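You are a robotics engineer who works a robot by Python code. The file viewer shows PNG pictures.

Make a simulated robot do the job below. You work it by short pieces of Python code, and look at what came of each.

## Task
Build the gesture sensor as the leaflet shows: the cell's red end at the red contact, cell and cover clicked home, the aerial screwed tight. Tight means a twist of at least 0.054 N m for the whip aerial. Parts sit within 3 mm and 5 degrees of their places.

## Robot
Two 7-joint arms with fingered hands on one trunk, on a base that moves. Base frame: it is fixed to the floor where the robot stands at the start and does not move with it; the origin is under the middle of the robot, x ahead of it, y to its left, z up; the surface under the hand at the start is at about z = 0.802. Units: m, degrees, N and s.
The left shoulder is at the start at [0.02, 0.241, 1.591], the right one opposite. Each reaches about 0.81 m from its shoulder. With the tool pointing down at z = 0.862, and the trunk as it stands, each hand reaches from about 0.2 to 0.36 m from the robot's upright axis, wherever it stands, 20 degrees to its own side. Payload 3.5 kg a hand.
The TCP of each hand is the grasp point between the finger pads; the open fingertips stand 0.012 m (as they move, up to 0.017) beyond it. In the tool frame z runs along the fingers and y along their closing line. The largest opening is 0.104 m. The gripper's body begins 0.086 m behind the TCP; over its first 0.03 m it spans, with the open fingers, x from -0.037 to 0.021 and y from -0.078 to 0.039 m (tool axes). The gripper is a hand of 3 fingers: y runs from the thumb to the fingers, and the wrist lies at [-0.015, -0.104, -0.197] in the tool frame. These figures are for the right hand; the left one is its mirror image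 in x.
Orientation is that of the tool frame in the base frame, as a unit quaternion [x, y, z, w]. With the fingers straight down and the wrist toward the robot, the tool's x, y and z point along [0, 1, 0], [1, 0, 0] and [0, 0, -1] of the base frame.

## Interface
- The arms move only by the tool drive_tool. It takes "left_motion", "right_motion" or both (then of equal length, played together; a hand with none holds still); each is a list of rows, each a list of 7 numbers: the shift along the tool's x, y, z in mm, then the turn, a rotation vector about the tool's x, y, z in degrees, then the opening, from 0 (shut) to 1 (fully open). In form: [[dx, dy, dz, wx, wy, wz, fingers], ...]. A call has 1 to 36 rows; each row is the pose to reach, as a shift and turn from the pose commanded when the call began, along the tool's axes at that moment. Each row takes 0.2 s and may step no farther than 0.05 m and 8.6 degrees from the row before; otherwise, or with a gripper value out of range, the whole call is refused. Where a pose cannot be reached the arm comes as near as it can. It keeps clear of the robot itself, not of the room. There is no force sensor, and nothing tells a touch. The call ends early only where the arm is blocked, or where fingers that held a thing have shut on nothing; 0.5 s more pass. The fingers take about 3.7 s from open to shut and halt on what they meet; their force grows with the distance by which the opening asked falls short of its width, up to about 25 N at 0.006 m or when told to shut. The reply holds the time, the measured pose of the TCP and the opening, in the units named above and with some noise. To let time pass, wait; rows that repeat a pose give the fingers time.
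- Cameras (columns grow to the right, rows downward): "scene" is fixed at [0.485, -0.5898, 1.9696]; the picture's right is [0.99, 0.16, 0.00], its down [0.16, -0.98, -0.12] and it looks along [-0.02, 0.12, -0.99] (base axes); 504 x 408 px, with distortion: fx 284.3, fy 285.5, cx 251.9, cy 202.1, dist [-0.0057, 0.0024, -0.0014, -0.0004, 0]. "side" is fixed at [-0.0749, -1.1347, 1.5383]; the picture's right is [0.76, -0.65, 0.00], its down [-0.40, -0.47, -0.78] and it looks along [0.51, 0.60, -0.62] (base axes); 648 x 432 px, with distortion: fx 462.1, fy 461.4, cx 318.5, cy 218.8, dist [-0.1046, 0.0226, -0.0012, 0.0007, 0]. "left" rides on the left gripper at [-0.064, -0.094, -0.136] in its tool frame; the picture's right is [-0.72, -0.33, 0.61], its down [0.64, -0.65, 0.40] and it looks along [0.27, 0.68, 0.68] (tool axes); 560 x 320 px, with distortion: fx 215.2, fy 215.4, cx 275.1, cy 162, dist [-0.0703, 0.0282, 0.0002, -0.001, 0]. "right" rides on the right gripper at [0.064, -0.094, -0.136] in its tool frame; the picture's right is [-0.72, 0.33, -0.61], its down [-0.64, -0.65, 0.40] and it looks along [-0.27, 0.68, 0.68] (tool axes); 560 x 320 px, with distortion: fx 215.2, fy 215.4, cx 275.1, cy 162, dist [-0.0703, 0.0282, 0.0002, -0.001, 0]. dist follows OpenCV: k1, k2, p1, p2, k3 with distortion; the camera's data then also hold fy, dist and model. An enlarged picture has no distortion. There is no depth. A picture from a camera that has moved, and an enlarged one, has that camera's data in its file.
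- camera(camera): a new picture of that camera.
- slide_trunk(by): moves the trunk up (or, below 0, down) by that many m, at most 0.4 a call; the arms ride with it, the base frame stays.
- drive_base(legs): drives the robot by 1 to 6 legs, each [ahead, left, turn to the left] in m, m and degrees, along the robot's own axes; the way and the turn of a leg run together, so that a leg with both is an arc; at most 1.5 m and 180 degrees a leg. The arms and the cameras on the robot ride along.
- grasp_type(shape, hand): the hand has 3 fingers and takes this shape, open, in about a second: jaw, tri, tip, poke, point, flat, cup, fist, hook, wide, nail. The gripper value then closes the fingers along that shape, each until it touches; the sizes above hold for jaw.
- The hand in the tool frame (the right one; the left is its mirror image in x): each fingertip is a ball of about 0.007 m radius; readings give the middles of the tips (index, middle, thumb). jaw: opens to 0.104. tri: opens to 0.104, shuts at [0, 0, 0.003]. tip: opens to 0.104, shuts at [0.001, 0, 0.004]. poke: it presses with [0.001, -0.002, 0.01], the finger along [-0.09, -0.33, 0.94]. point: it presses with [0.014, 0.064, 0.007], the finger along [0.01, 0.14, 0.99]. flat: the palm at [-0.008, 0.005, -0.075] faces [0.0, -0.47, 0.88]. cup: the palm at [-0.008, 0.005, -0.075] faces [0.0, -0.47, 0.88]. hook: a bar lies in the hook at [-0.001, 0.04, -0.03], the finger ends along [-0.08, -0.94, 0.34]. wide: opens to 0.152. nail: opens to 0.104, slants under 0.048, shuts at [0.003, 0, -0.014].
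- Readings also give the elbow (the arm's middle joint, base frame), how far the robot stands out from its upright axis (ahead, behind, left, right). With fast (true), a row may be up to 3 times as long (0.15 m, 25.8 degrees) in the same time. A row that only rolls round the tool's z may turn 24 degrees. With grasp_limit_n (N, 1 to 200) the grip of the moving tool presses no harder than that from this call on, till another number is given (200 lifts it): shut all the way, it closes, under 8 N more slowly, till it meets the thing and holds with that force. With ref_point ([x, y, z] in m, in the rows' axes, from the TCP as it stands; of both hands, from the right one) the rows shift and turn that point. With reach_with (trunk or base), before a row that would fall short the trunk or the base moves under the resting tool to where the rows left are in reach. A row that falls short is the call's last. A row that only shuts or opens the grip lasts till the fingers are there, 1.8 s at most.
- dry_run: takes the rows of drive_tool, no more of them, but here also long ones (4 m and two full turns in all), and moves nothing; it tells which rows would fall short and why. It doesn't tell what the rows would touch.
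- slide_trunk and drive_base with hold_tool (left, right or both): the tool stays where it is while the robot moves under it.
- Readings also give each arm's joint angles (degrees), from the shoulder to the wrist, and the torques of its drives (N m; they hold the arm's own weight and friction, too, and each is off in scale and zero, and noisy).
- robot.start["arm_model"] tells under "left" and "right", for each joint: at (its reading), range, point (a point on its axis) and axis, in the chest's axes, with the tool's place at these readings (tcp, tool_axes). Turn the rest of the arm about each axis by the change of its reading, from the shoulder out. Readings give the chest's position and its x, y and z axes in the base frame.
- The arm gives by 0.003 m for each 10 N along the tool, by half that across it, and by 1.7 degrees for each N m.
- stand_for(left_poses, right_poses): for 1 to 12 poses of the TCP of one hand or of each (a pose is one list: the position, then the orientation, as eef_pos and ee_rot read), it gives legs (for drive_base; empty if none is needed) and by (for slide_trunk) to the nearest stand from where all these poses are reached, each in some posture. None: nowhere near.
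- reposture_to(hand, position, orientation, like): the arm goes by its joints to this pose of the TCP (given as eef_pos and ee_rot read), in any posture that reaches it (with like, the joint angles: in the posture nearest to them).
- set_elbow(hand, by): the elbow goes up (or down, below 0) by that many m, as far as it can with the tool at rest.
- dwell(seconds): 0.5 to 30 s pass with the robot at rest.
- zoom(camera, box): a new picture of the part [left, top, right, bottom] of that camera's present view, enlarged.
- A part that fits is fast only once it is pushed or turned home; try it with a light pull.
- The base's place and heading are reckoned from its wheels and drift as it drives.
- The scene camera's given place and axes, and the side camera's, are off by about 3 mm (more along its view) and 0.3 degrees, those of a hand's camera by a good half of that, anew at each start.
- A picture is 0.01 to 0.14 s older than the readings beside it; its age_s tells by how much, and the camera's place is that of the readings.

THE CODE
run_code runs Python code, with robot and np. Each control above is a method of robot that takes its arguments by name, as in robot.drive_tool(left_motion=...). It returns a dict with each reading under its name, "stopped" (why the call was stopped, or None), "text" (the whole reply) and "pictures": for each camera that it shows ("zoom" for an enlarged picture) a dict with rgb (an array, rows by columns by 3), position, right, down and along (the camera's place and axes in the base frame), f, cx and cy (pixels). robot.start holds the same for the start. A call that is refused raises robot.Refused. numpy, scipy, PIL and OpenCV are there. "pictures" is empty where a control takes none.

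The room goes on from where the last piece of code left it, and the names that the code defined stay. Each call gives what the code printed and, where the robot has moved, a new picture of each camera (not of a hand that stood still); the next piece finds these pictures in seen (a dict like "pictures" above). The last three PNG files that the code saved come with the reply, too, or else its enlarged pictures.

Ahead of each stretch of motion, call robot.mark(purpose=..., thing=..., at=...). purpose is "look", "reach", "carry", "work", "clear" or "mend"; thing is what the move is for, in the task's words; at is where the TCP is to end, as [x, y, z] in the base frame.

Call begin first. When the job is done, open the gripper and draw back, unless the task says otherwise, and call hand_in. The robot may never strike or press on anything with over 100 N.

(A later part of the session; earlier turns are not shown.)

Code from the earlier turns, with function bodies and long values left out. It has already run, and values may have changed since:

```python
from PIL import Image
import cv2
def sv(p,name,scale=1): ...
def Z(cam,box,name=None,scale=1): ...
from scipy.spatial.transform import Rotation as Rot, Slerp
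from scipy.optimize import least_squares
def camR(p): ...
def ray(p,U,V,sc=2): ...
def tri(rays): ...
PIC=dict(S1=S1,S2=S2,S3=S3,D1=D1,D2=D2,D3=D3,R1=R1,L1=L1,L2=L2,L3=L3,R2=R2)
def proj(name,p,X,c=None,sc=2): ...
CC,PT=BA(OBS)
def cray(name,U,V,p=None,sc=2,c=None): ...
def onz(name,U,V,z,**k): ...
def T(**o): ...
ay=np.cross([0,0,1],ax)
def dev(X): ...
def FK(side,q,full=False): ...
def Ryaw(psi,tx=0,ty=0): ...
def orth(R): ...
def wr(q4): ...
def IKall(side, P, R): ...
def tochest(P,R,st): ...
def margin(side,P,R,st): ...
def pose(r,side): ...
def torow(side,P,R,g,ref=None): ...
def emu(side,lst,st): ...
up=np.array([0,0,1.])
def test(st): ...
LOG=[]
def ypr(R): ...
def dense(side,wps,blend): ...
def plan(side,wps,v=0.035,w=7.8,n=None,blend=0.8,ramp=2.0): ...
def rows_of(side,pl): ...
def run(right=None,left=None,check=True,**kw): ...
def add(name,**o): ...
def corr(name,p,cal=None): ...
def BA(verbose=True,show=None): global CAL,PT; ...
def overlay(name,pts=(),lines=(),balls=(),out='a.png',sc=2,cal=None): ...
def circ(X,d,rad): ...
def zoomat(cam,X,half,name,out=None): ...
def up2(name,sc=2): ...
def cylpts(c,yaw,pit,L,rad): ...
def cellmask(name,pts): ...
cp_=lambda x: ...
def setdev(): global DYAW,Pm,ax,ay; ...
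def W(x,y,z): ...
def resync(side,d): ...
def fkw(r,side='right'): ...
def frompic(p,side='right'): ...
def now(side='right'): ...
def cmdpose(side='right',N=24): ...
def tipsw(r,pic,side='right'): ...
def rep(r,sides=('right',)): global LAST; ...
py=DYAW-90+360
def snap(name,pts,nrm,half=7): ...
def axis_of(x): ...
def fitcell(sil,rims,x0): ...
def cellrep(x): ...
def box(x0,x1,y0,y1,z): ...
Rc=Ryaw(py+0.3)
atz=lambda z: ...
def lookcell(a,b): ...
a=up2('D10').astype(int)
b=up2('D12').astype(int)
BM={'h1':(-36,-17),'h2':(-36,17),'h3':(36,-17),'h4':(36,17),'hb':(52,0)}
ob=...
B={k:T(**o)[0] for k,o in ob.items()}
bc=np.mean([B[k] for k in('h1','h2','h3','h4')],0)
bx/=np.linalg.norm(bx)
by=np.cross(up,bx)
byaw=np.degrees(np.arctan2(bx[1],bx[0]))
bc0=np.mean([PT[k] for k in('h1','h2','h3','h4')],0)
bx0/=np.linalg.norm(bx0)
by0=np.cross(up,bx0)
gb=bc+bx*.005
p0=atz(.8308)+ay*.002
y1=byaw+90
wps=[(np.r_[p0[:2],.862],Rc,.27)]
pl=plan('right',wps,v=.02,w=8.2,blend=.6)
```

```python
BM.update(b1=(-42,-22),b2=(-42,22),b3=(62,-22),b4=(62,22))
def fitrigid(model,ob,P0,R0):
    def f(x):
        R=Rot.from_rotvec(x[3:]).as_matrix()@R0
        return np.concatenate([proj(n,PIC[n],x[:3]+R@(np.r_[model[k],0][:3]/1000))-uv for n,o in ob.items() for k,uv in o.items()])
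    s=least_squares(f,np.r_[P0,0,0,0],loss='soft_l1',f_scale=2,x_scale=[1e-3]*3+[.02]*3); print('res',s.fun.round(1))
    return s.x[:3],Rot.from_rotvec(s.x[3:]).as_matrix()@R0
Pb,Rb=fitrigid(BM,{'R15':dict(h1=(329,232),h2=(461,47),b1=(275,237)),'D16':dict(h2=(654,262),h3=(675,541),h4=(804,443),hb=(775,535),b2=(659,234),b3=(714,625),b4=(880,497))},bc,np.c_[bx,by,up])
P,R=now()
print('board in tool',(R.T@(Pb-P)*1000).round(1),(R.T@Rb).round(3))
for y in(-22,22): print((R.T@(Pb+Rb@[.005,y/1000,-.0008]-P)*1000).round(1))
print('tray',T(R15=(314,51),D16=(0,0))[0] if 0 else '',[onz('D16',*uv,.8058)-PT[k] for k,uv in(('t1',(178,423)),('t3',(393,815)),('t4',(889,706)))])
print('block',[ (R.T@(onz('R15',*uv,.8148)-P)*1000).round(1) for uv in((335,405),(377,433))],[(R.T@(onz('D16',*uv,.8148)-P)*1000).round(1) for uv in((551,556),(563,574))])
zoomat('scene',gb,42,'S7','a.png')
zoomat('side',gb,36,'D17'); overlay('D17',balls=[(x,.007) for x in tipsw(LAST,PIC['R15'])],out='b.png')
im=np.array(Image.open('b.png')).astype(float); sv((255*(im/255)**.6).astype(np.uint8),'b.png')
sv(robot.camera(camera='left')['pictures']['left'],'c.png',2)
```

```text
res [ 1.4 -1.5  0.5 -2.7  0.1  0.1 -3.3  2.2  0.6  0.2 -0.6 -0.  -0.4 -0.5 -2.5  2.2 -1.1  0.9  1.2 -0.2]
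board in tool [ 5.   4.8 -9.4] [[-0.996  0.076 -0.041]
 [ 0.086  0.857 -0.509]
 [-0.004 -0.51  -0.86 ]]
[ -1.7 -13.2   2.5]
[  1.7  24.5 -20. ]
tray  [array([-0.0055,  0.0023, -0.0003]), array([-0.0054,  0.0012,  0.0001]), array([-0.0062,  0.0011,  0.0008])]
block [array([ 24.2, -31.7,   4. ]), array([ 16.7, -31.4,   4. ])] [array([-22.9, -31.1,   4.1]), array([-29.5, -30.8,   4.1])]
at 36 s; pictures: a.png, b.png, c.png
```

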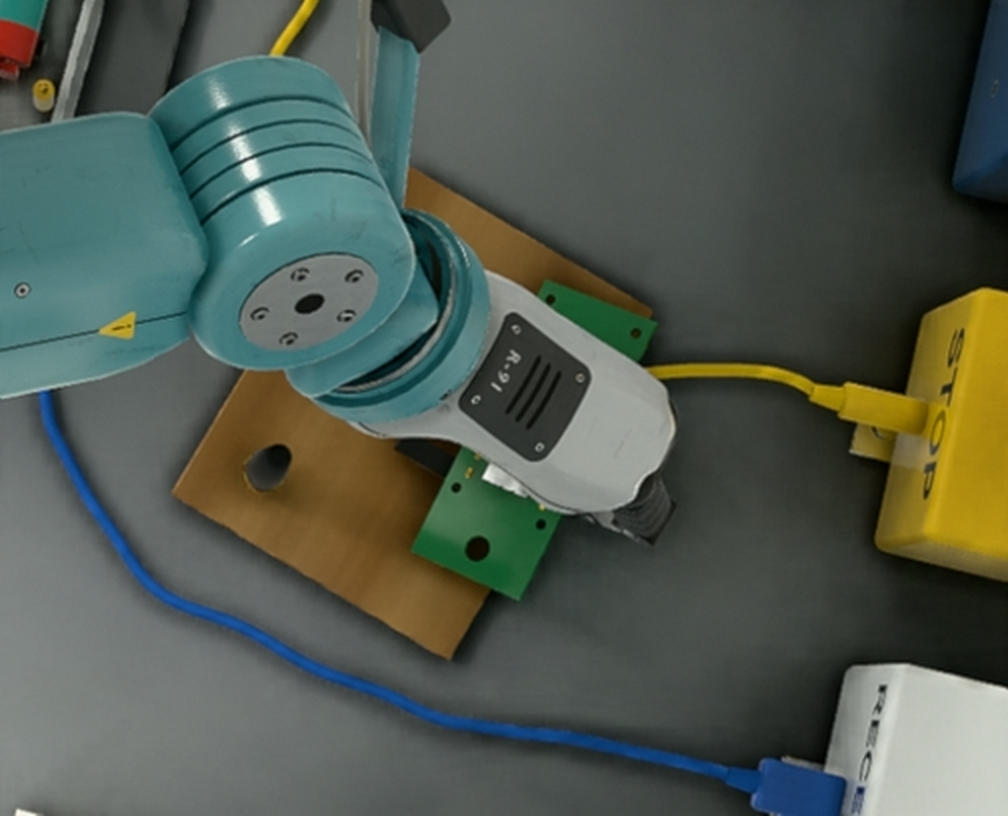

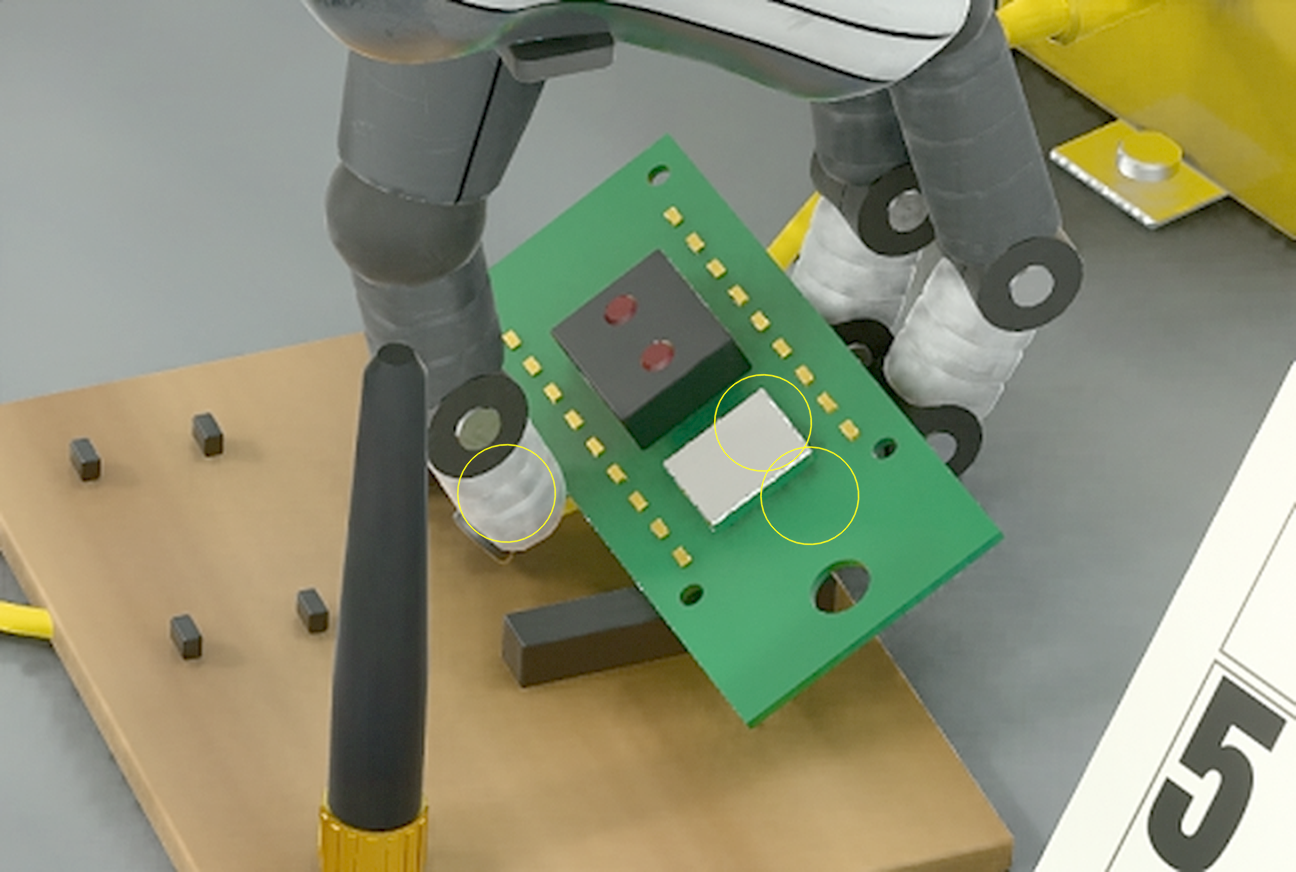

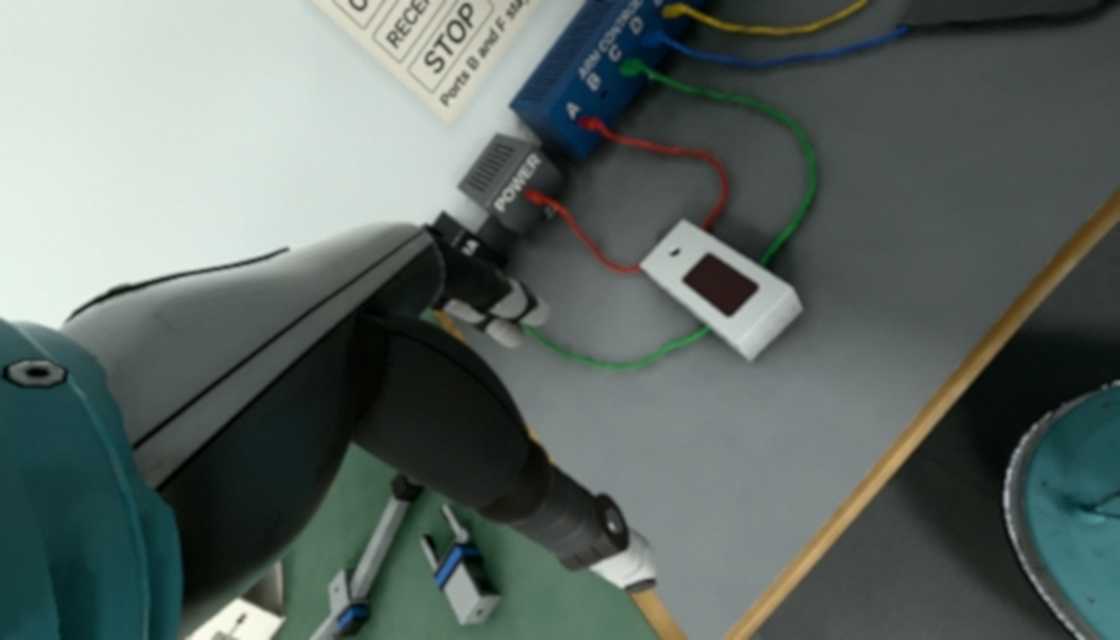

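```python
robot.mark(purpose='mend',thing='board',at=(gb+by*.008+up*.0025).round(4).tolist())
Ry=Ryaw(y1)
pl=[(gb+by*dy/1000+up*dz/1000,Ry,g_) for dy,dz,g_ in[(0,0,.33),(0.2,.6,.36),(1,1.2,.39),(2,1.8,.42),(3.2,2.3,.45),(4.4,2.5,.48),(5.6,2.5,.51),(6.8,2.5,.54),(7.5,2.5,.56)]]
r=run(pl)
def bright(f,g=.7):
    im=np.array(Image.open(f)).astype(float); sv((255*(im/255)**g).astype(np.uint8),f)
zoomat('right',gb,110,'R16','a.png'); zoomat('side',gb,54,'D18'); overlay('D18',balls=[(x,.007) for x in tipsw(LAST,PIC['R16'])],out='b.png'); bright('b.png'); zoomat('scene',gb,42,'S8','c.png')
```

```text
t 38.6 right [ 0.6227 -0.4751  0.8202] ypr [-22.56   0.04  -0.12] err cam [ 0.   0.7 -1.6] fk [ 0.4  1.  -0.8] rd [ 0.7  1.  -0.6] w 0.0579 
  q [38.2, 32.5, -45.4, 66.8, 16.1, -54.1, 56.0] tq [13.35, 4.53, 5.19, 1.59, -0.46, 0.36, -0.02] elbow [0.259, -0.5227, 1.0929] chest [0.0733, -0.1383, 1.3011] 
  tips [[0.0058, 0.0361, 0.0051], [-0.0109, 0.0354, 0.0038], [0.0003, -0.0372, 0.003]]
at 39 s; pictures: scene, right, side, a.png, b.png, c.png
```

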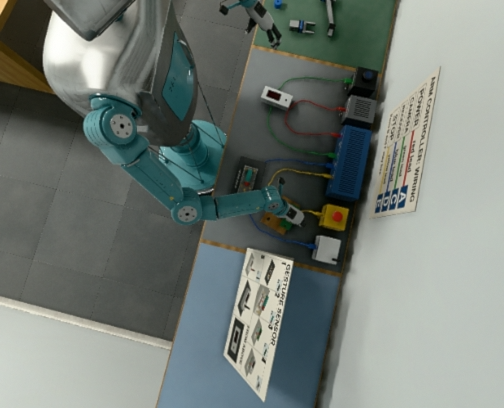

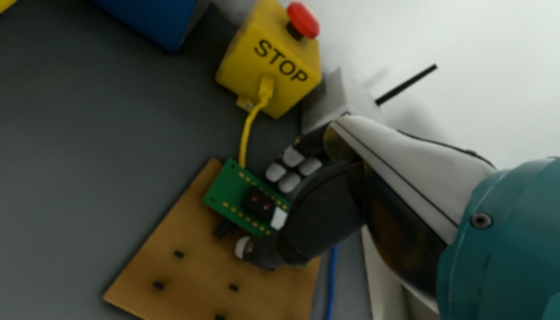

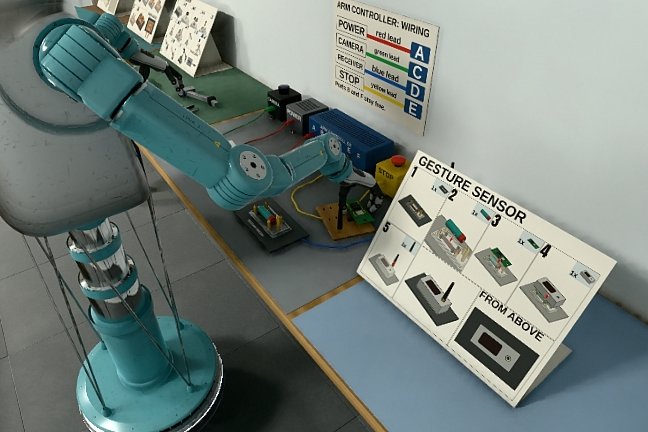

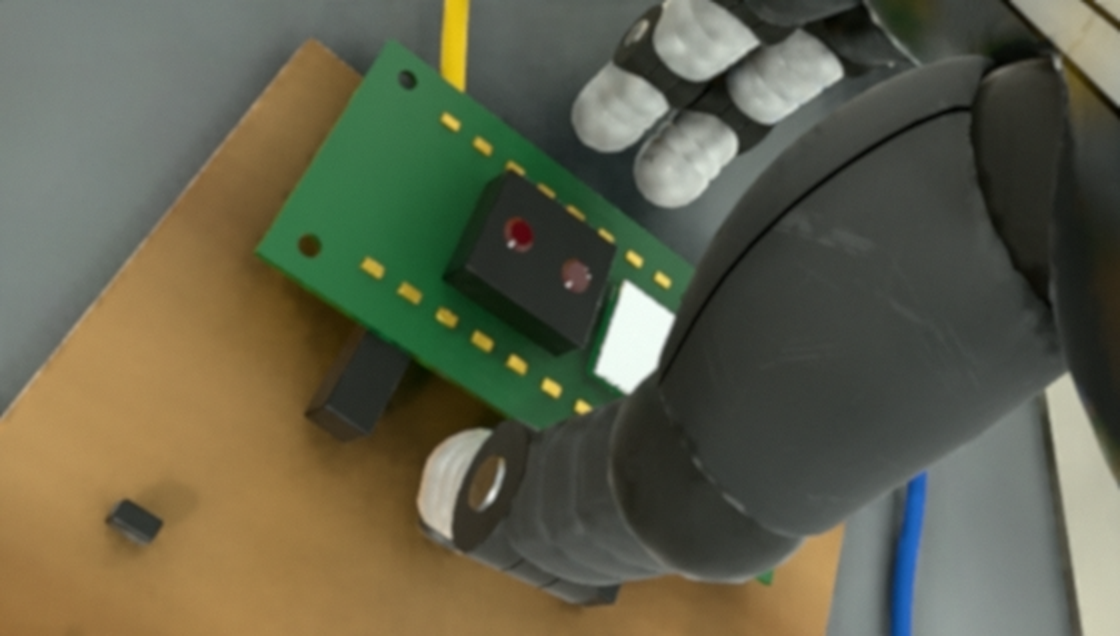

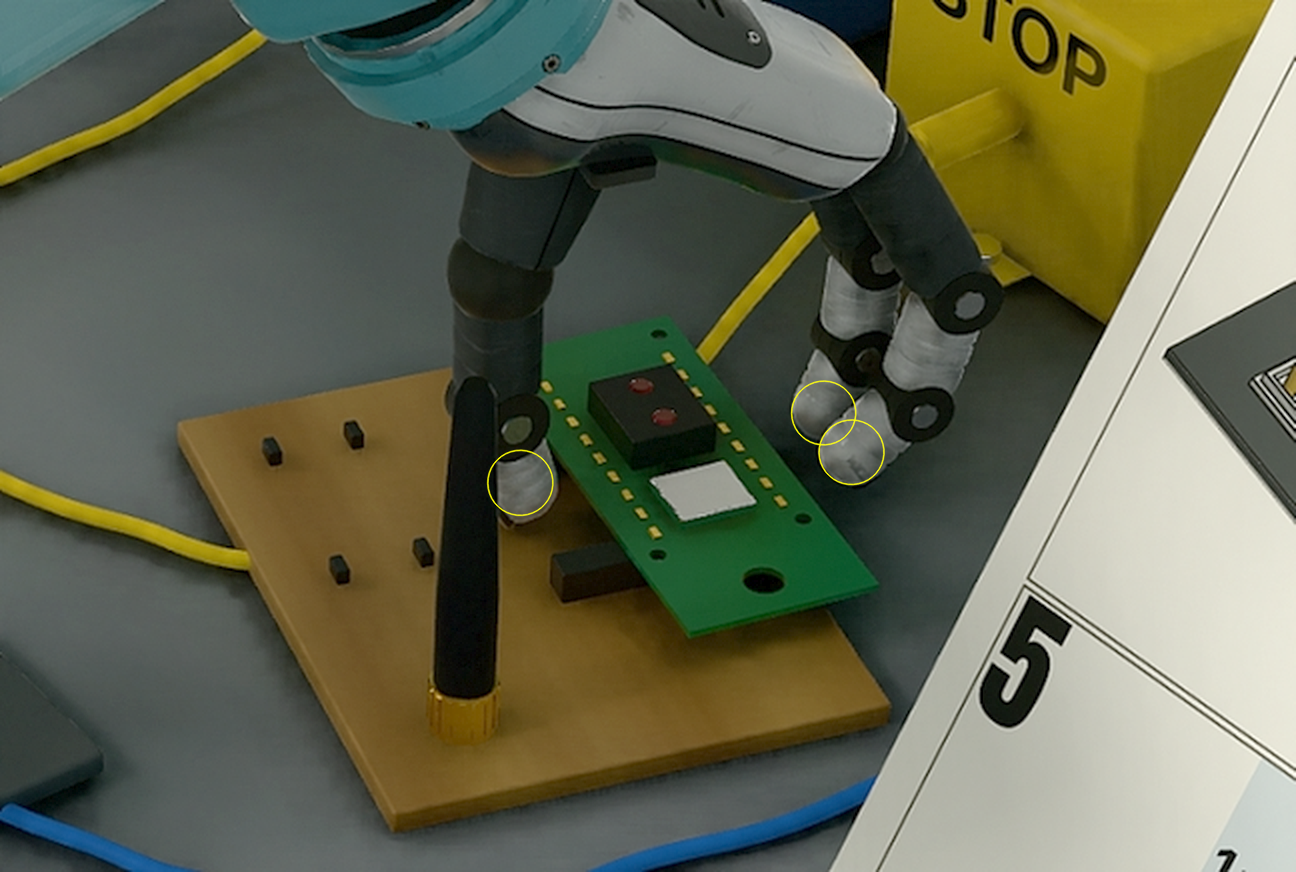

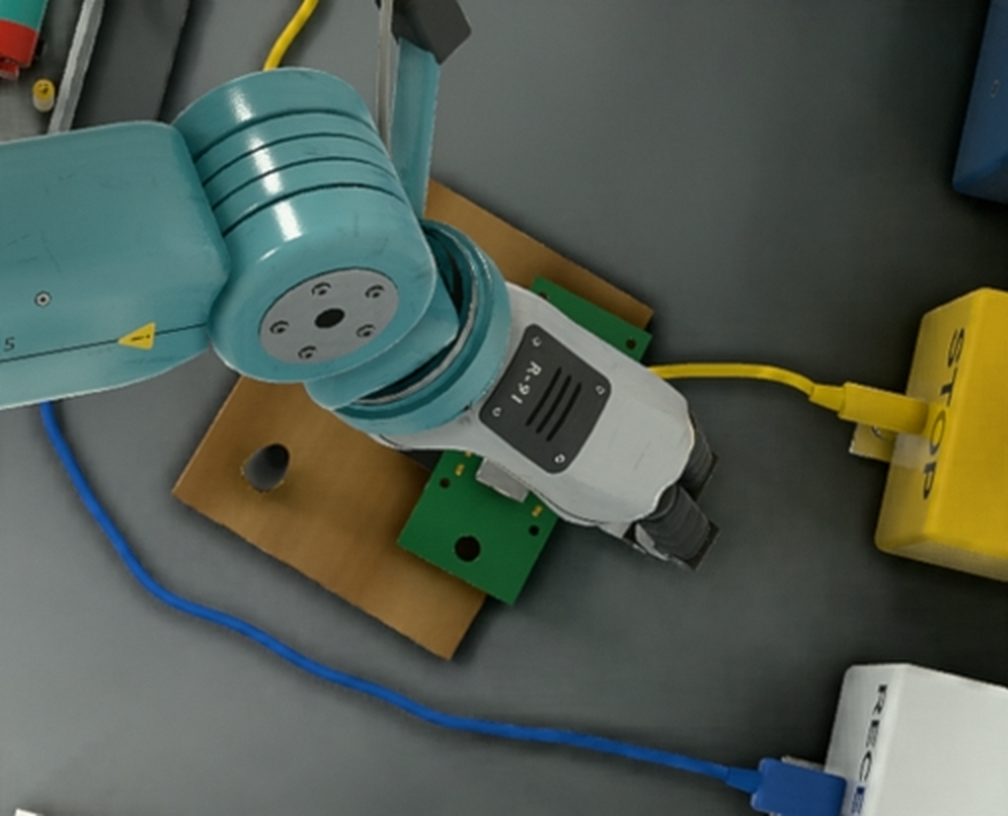

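```python
Pb,Rb=fitrigid(BM,{'S8':dict(h2=(631,344),h3=(445,483),h4=(534,531),hb=(468,549)),'D18':dict(h2=(658,334),h3=(658,555),h4=(803,519),hb=(764,580),b3=(689,633),b4=(877,584))},bc,np.c_[bx,by,up])
P,R=now(); print(Pb,'board in tool (fixed cams)',(R.T@(Pb-P)*1000).round(1),(R.T@Rb).round(3))
Pb2,Rb2=fitrigid(BM,{'R16':dict(h1=(309,245),h2=(407,79),b1=(256,251),b2=(391,39)),'D18':dict(h2=(658,334),h3=(658,555),h4=(803,519),hb=(764,580),b3=(689,633),b4=(877,584))},bc,np.c_[bx,by,up])
print(Pb2,'board in tool (hand+side)',(R.T@(Pb2-P)*1000).round(1),(R.T@Rb2).round(3))
tw=tipsw(LAST,PIC['R16'])
zoomat('side',tw[1],18,'D19'); zoomat('right',tw[0],47,'R17')
TL=lambda x,y,z: P+R@np.array([x,y,z])/1000
for n,xx,o in(('D19',-11,'a'),('R17',6,'b')):
    overlay(n,pts=[TL(xx,y,z) for y in(25.5,30.5,35.5,40.5,45.5,50.5) for z in(-11,-6,-1,4,9,14)],balls=[(x,.007) for x in tw[:2]],out=o+'.png'); bright(o+'.png',.6 if n[0]=='D' else 1)
im=up2('D5',6)[1050:1750,1100:3000]; sv(cv2.resize(im,None,fx=.65,fy=.65),'c.png')
```

```text
res [-0.3  0.1 -0.1 -0.1 -0.1 -0.7 -0.4 -0.8  0.5 -0.   0.   0.1 -0.8 -0.3 -0.5  0.5  0.5 -0.3  1.6  0.1]
[ 0.622  -0.4689  0.8165] board in tool (fixed cams) [ 5.4 -3.1  3.7] [[-0.998  0.059 -0.008]
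 [ 0.059  0.998 -0.003]
 [ 0.007 -0.003 -1.   ]]
res [-0.2  0.6  0.3  0.7 -0.1 -0.1  0.1 -1.9  0.1  0.4 -0.2 -0.1 -0.9 -0.  -0.6  0.5  0.3 -0.6  1.5  0.3]
[ 0.6212 -0.4695  0.8172] board in tool (hand+side) [ 4.6 -3.5  3. ] [[-0.998  0.059 -0.006]
 [ 0.059  0.998  0.001]
 [ 0.006  0.001 -1.   ]]
at 39 s; pictures: a.png, b.png, c.png
```

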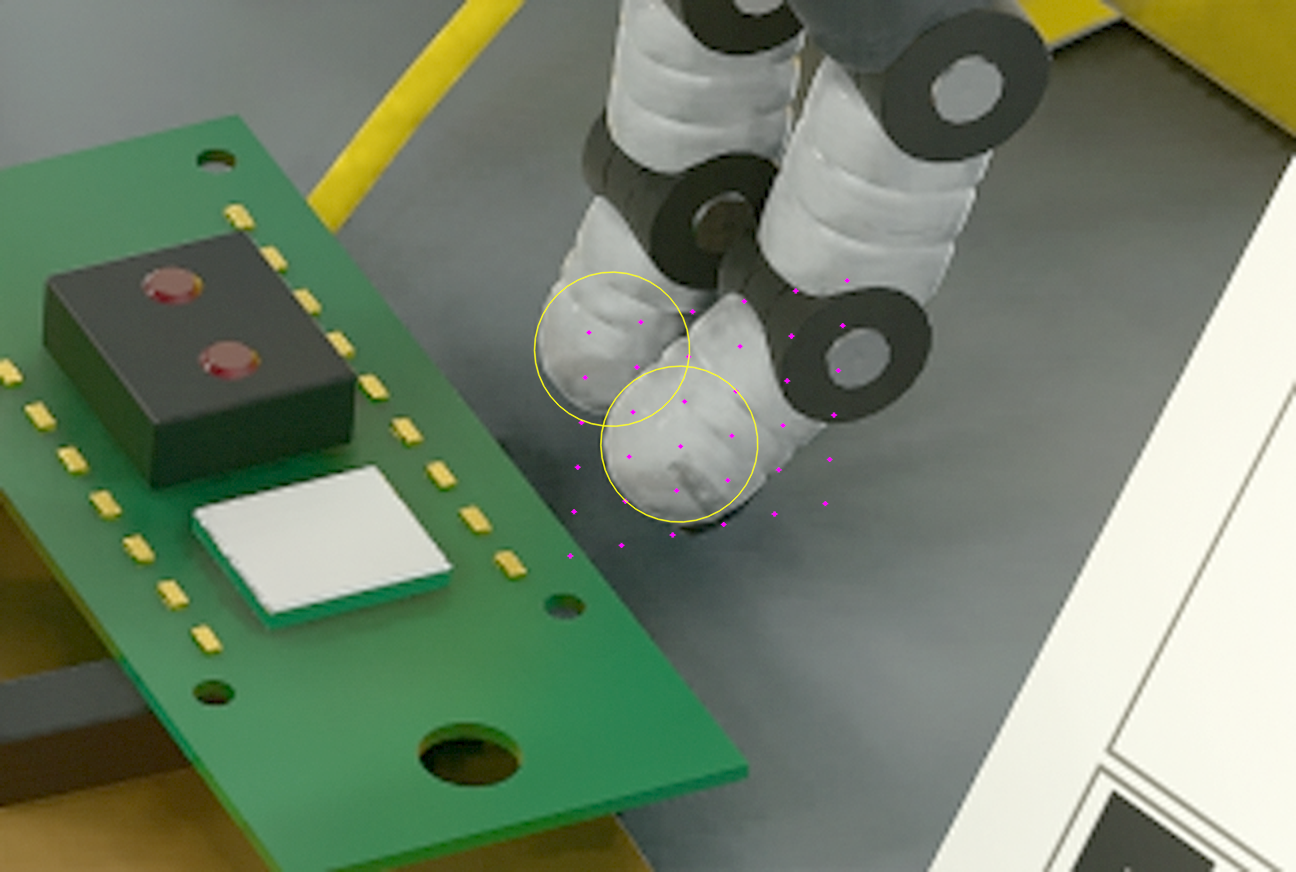

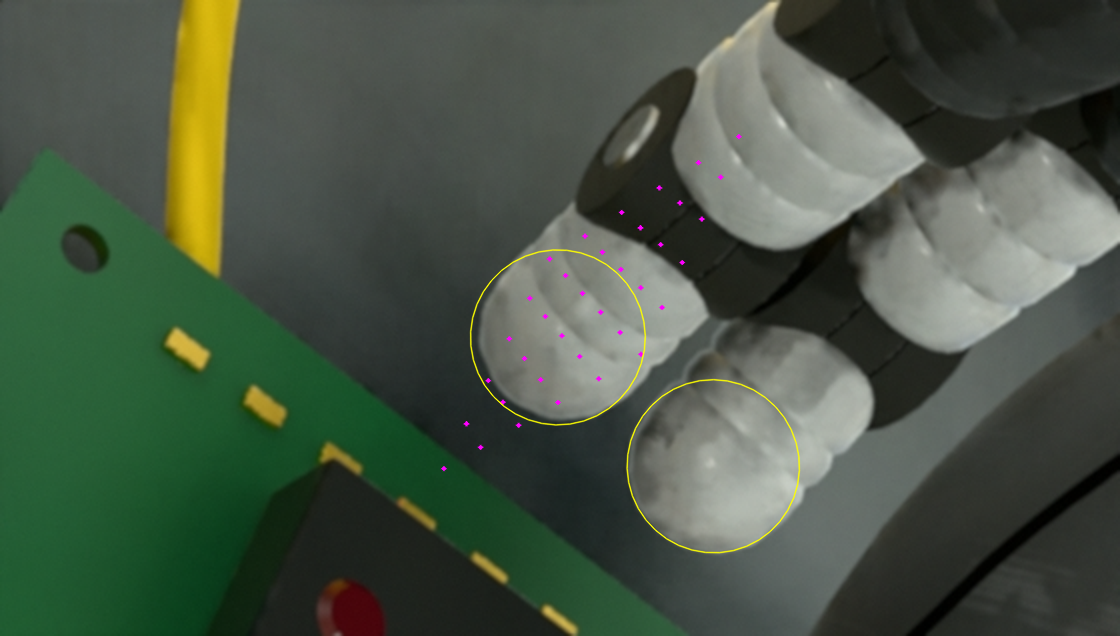

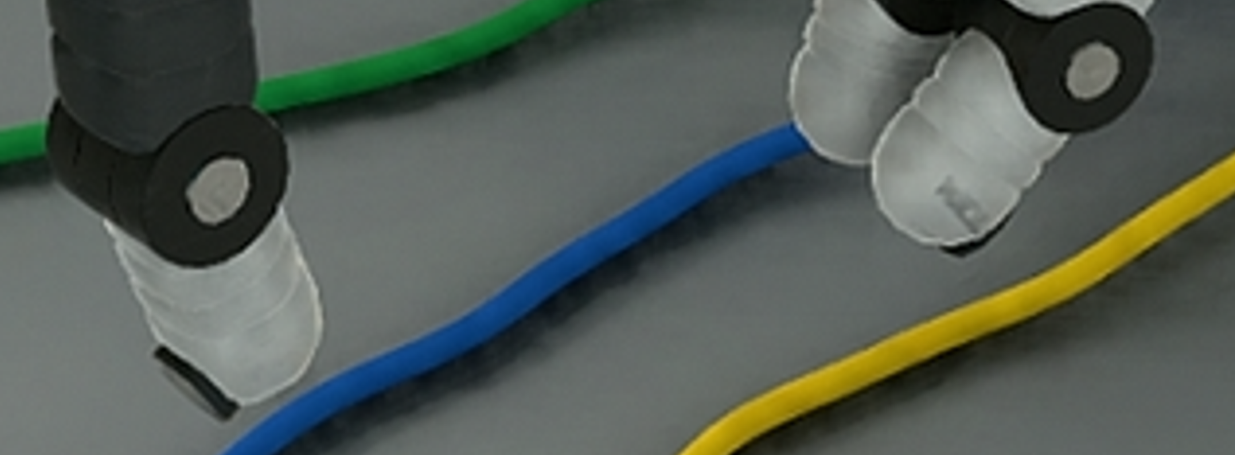

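```python
Pb=(Pb+Pb2)/2; y2=np.degrees(np.arctan2(Rb[1,0],Rb[0,0]))+90
g2=Pb+Rb[:,0]*.005; g2[2]=.8232; print(g2,y2)
robot.mark(purpose='mend',thing='board',at=g2.round(4).tolist())
Ry=Ryaw(y2)
pl=plan('right',[(g2,Ry,.50)],n=3)+[(g2,Ry,.465),(g2,Ry,.43),(g2,Ry,.39)]
r=run(pl,grasp_limit_n=5)
zoomat('right',gb,110,'R18','a.png'); zoomat('side',gb,54,'D20'); overlay('D20',balls=[(x,.007) for x in tipsw(LAST,PIC['R18'])],out='b.png'); bright('b.png')
```

```text
[ 0.6199 -0.4739  0.8232] -19.175839018317177
t 40.9 right [ 0.62   -0.4732  0.8225] ypr [-19.4    0.03  -0.05] err cam [ 0.1  0.8 -0.7] fk [ 1.1  1.1 -0.2] rd [0.4 0.7 0.2] w 0.0411 
  q [37.8, 33.8, -45.8, 68.3, 18.0, -52.6, 53.1] tq [12.8, 5.47, 5.36, 1.74, -0.25, 0.27, 0.0] elbow [0.2574, -0.5281, 1.0925] chest [0.0733, -0.1383, 1.3011] 
  tips [[0.0058, 0.0283, 0.0039], [-0.0112, 0.0286, 0.0037], [-0.0001, -0.0278, 0.0027]]
at 41 s; pictures: scene, right, side, a.png, b.png
```

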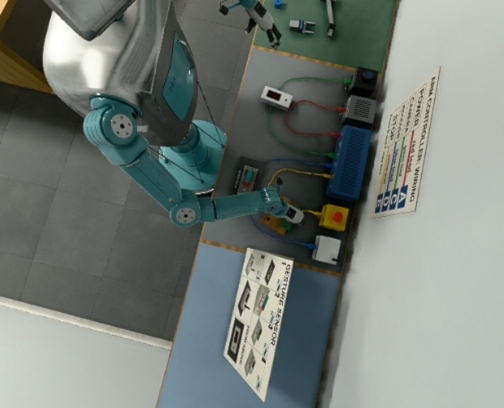

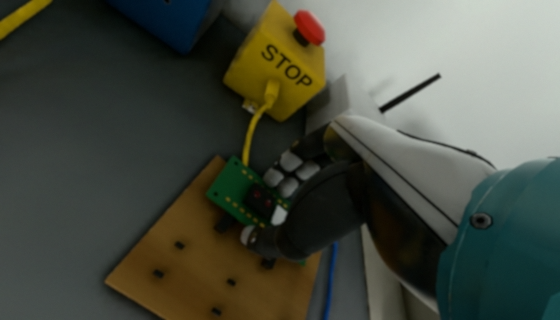

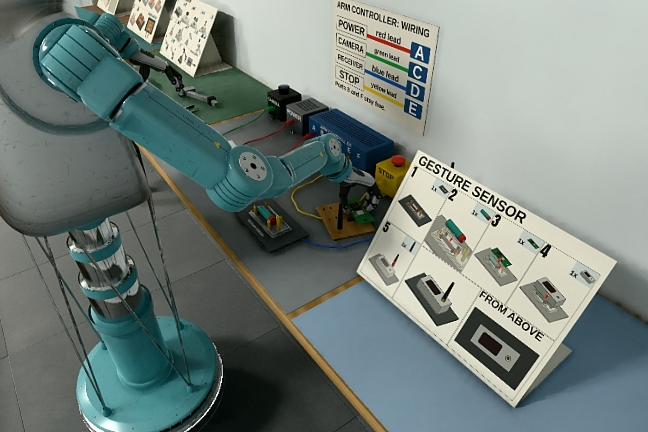

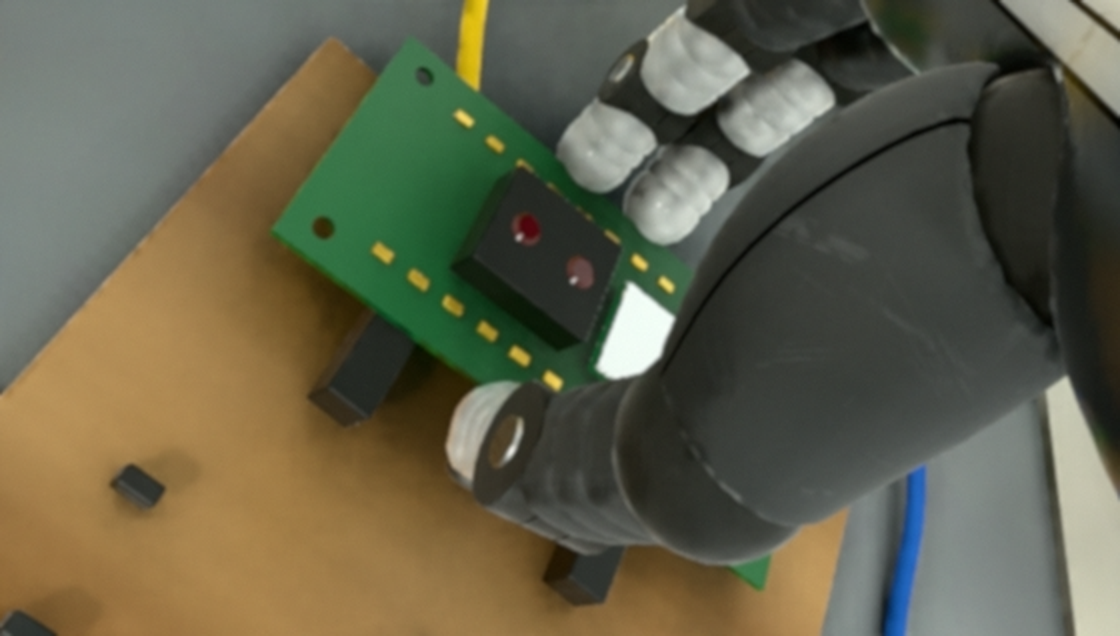

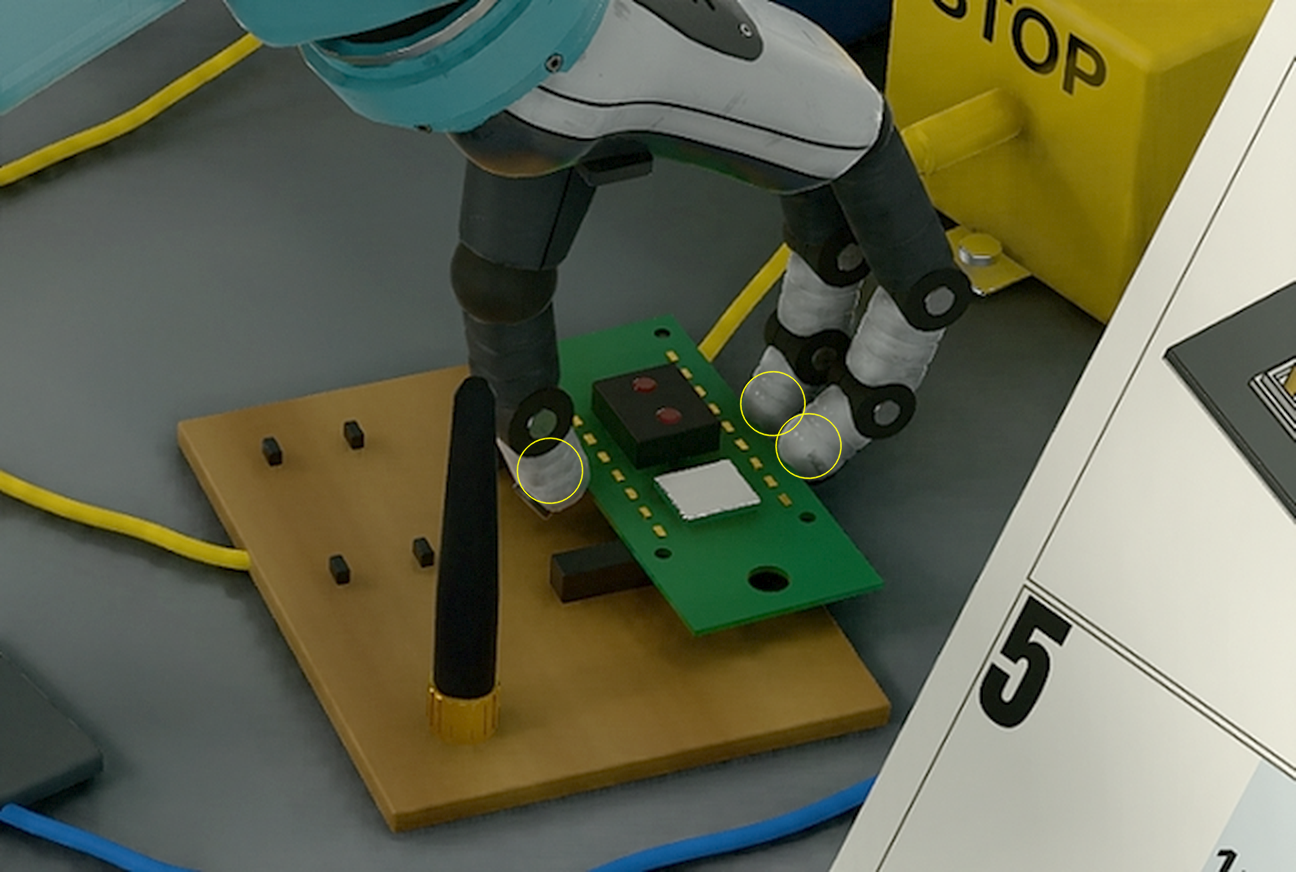

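```python
robot.mark(purpose='carry',thing='board',at=W(5,0,841).round(4).tolist())
r=run([(g2+up*z,Ry,.39) for z in(.003,.009,.016)])
zoomat('right',now()[0],110,'R19'); zoomat('side',gb,54,'D21')
Pe=Pb+Rb[:,1]*.001+up*.016
bp_=lambda Pe,Rb: [Pe+Rb@np.r_[v,0]/1000 for v in BM.values()]
overlay('R19',pts=bp_(Pe,Rb)); overlay('D21',pts=bp_(Pe,Rb),out='b.png'); bright('b.png')
```

```text
t 42.0 right [ 0.6202 -0.4736  0.8376] ypr [-18.95  -0.03  -0.12] err cam [ 0.2  0.3 -1.6] fk [ 0.2 -0.5  0.1] rd [ 0.1 -0.1 -0.1] w 0.0395 
  q [37.9, 35.6, -45.2, 72.0, 19.4, -55.1, 52.4] tq [13.19, 5.47, 5.84, 1.58, -0.31, 0.49, -0.01] elbow [0.2546, -0.5365, 1.0965] chest [0.0734, -0.1384, 1.3011] 
  tips [[0.006, 0.0267, 0.0043], [-0.0111, 0.0268, 0.0043], [0.0003, -0.0274, 0.0038]]
at 42 s; pictures: scene, right, side, a.png, b.png
```

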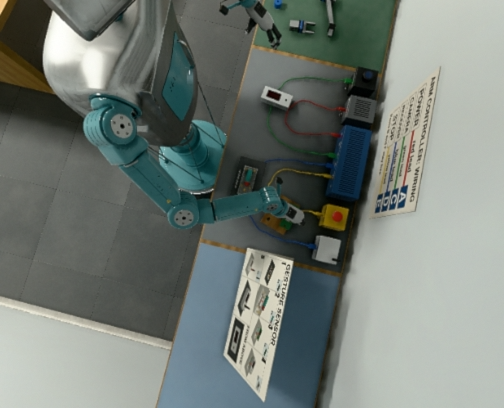

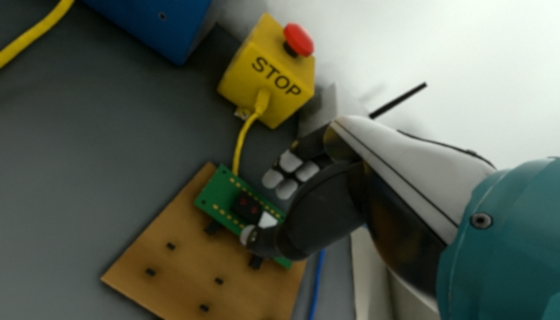

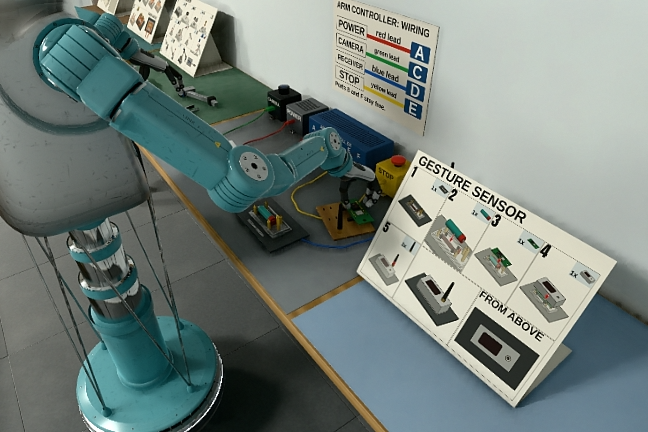

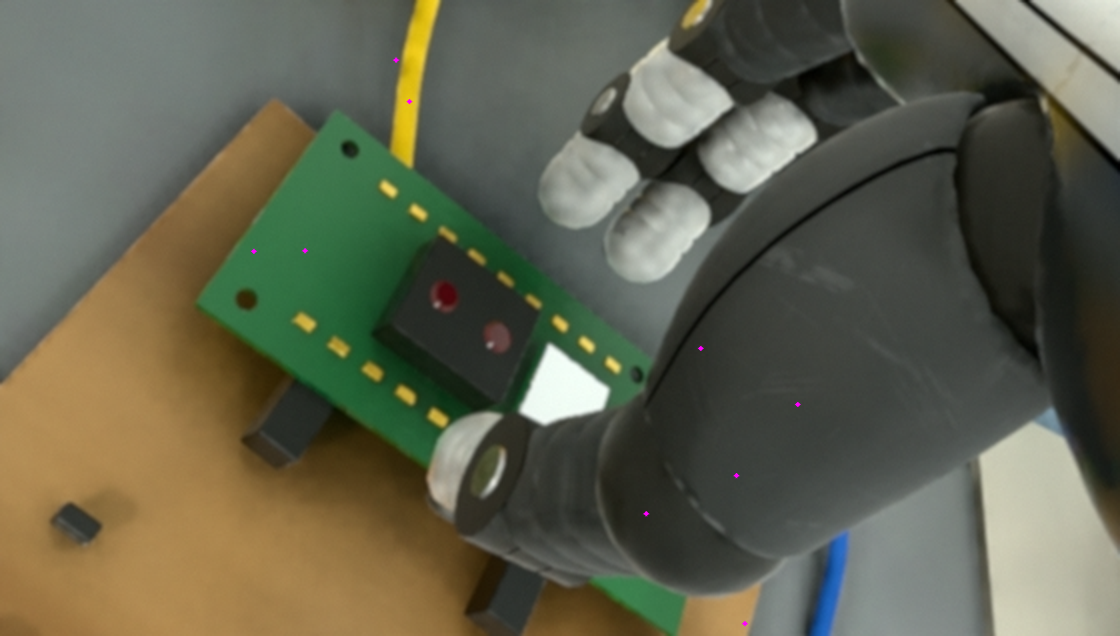

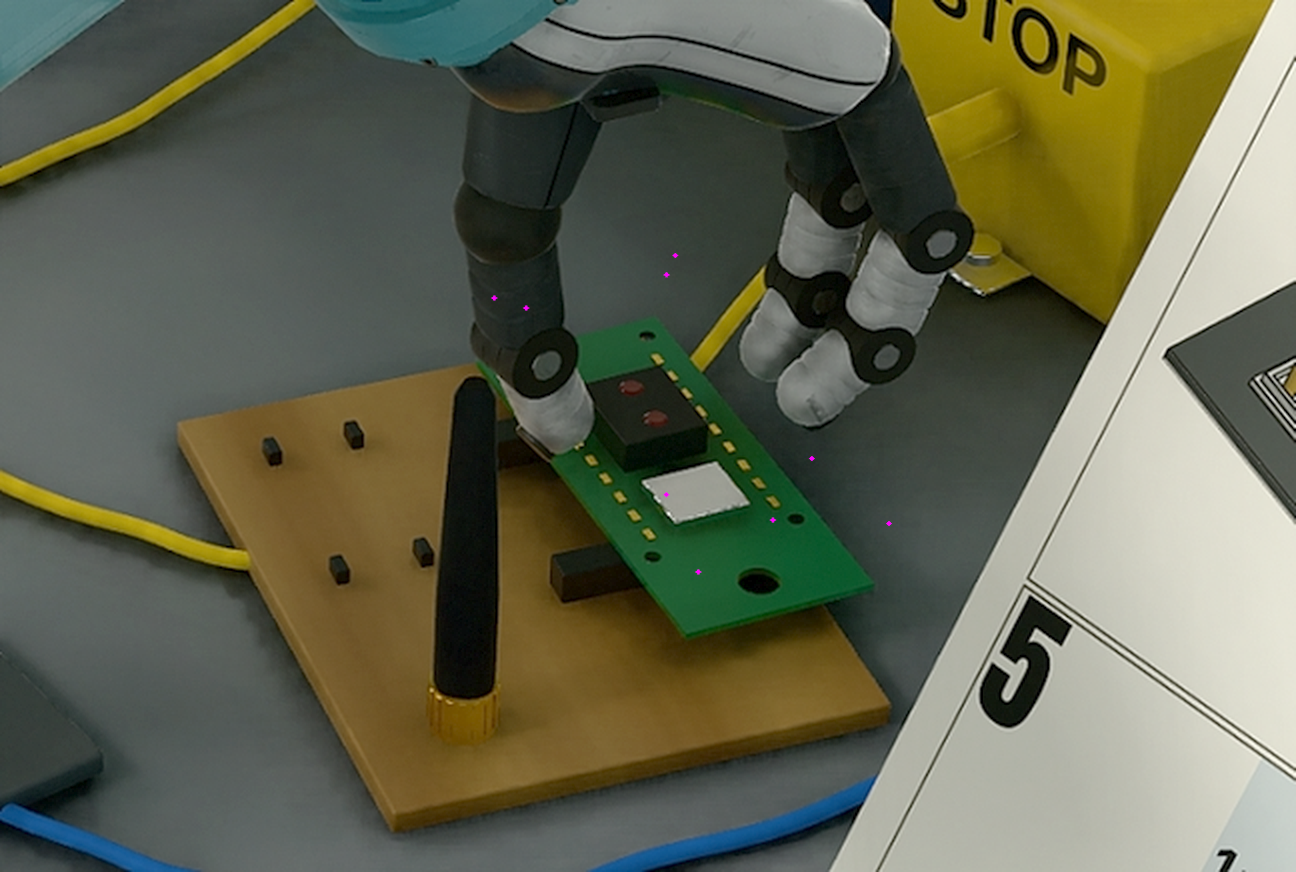

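```python
def fitball(name,c,rad,a0,a1):
    pts=[]
    for a in np.radians(np.linspace(a0,a1,12)):
        n=np.array([np.cos(a),np.sin(a)]); pts.append(snap(name,[np.array(c)+rad*n],n,5)[0])
    return pts
def ball3(obs,X0):
    def f(x): return np.array([np.linalg.norm(np.cross(x[:3]-o,d))-x[3] for o,d in [cray(n,*uv) for n,pts in obs for uv in pts]])*1e4
    s=least_squares(f,np.r_[X0,.0067],loss='soft_l1',x_scale=1e-3); return s.x,np.abs(s.fun).mean()/10
P,R=frompic(PIC['R18'])
Pq,Rq=fitrigid(BM,{'R18':dict(h1=(323,228),h2=(424,76),b1=(271,231),b2=(411,37)),'D20':dict(h2=(662,333),h3=(663,553),h4=(808,517),hb=(769,578),b3=(694,631),b4=(883,582))},Pb,Rb)
print('board in tool',(R.T@(Pq-P)*1000).round(1),(R.T@Rq).round(3))
tw=tipsw(LOG[-2],PIC['R18'])
for i,(a,b) in enumerate((((597,156),(773,404)),((664,207),(809,447)))):
    x,e=ball3([('R18',fitball('R18',a,38,50,220)),('D20',fitball('D20',b,31,95,215))],tw[i]); print('ball',(R.T@(x[:3]-P)*1000).round(1),x[3],e,'rel board',(Rq.T@(x[:3]-Pq)*1000).round(1))
P,R=frompic(PIC['R16']); tw=tipsw(LOG[-3],PIC['R16'])
for i,(a,b) in enumerate((((560,338),(613,342)),((714,467),(679,445)))):
    x,e=ball3([('R17',fitball('R17',a,82,50,220)),('D19',fitball('D19',b,74,100,215))],tw[i]); print('ball16',(R.T@(x[:3]-P)*1000).round(1),x[3],e,'rel board',(Rb2.T@(x[:3]-Pb2)*1000).round(1))
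P,R=now()
Pb,Rb=fitrigid(BM,{'R19':dict(h1=(246,299),h2=(350,149),h4=(637,374),b1=(196,302),b2=(335,110)),'D21':dict(h2=(647,336),h3=(652,556),h4=(796,519),hb=(759,581),b3=(686,634),b4=(873,584))},Pb,Rb)
print(Pb,'board in tool',(R.T@(Pb-P)*1000).round(1),(R.T@Rb).round(3))
tw=tipsw(LAST,PIC['R19'])
for i,(a,b) in enumerate((((578,189),(771,350)),((644,243),(808,396)))):
    x,e=ball3([('R19',fitball('R19',a,39,50,220)),('D21',fitball('D21',b,31,95,215))],tw[i]); print('ball19',(R.T@(x[:3]-P)*1000).round(1),x[3],e,'rel board',(Rb.T@(x[:3]-Pb)*1000).round(1))
zoomat('side',tw[2],18,'D22'); TL=lambda x,y,z: P+R@np.array([x,y,z])/1000
overlay('D22',pts=[TL(0,y,z) for y in(-37,-32,-27,-22,-17) for z in(-6,-1,4,9,14)],balls=[(tw[2],.007)],out='a.png'); bright('a.png',.6)
sv(up2('D20',6)[1050:1750,1400:2900],'b.png'); bright('b.png',.6)
sv(up2('D8',6)[650:1450,1200:2500],'c.png')
```

```text
res [-0.4  0.3  0.6  1.2  0.7 -1.1 -0.3 -1.1 -0.6  0.6 -0.3  0.7 -1.3 -0.2 -0.5  0.5  0.8 -0.3  0.7 -0.5]
board in tool [3.8 0.8 5.3] [[-1.     0.008 -0.001]
 [ 0.008  1.    -0.004]
 [ 0.001 -0.004 -1.   ]]
ball [ 5.6 29.1  3.3] 0.0074609747153231544 0.2514485579986054 rel board [-1.6 28.3  1.9]
ball [-11.2  29.9   3.2] 0.007537777811364548 0.29281632765683424 rel board [15.2 28.9  2. ]
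ball16 [ 5.7 36.3  4. ] 0.0069787189414945855 0.08467097332270529 rel board [ 1.2 39.8 -1. ]
ball16 [-11.1  35.5   3.9] 0.00687110977565217 0.1008658408496909 rel board [18.  38.  -0.7]
res [ 0.3 -0.1 -0.7 -0.3  0.1  0.3  0.1  0.   1.1 -1.1 -1.3  1.1  0.4  0.7 -0.9  0.4 -0.5  0.   0.3 -0.5  0.4 -0.4]
[ 0.62   -0.468   0.8163] board in tool [ 5.3 -2.  21.3] [[-1.     0.017 -0.004]
 [ 0.017  1.     0.006]
 [ 0.004  0.006 -1.   ]]
ball19 [ 5.9 26.8  4. ] 0.007026347098395987 0.059753620921388195 rel board [-0.1 28.7 17.5]
ball19 [-11.3  27.1   4.1] 0.0069626737012241325 0.12941237487234186 rel board [17.  28.7 17.4]
at 42 s; pictures: a.png, b.png, c.png
```

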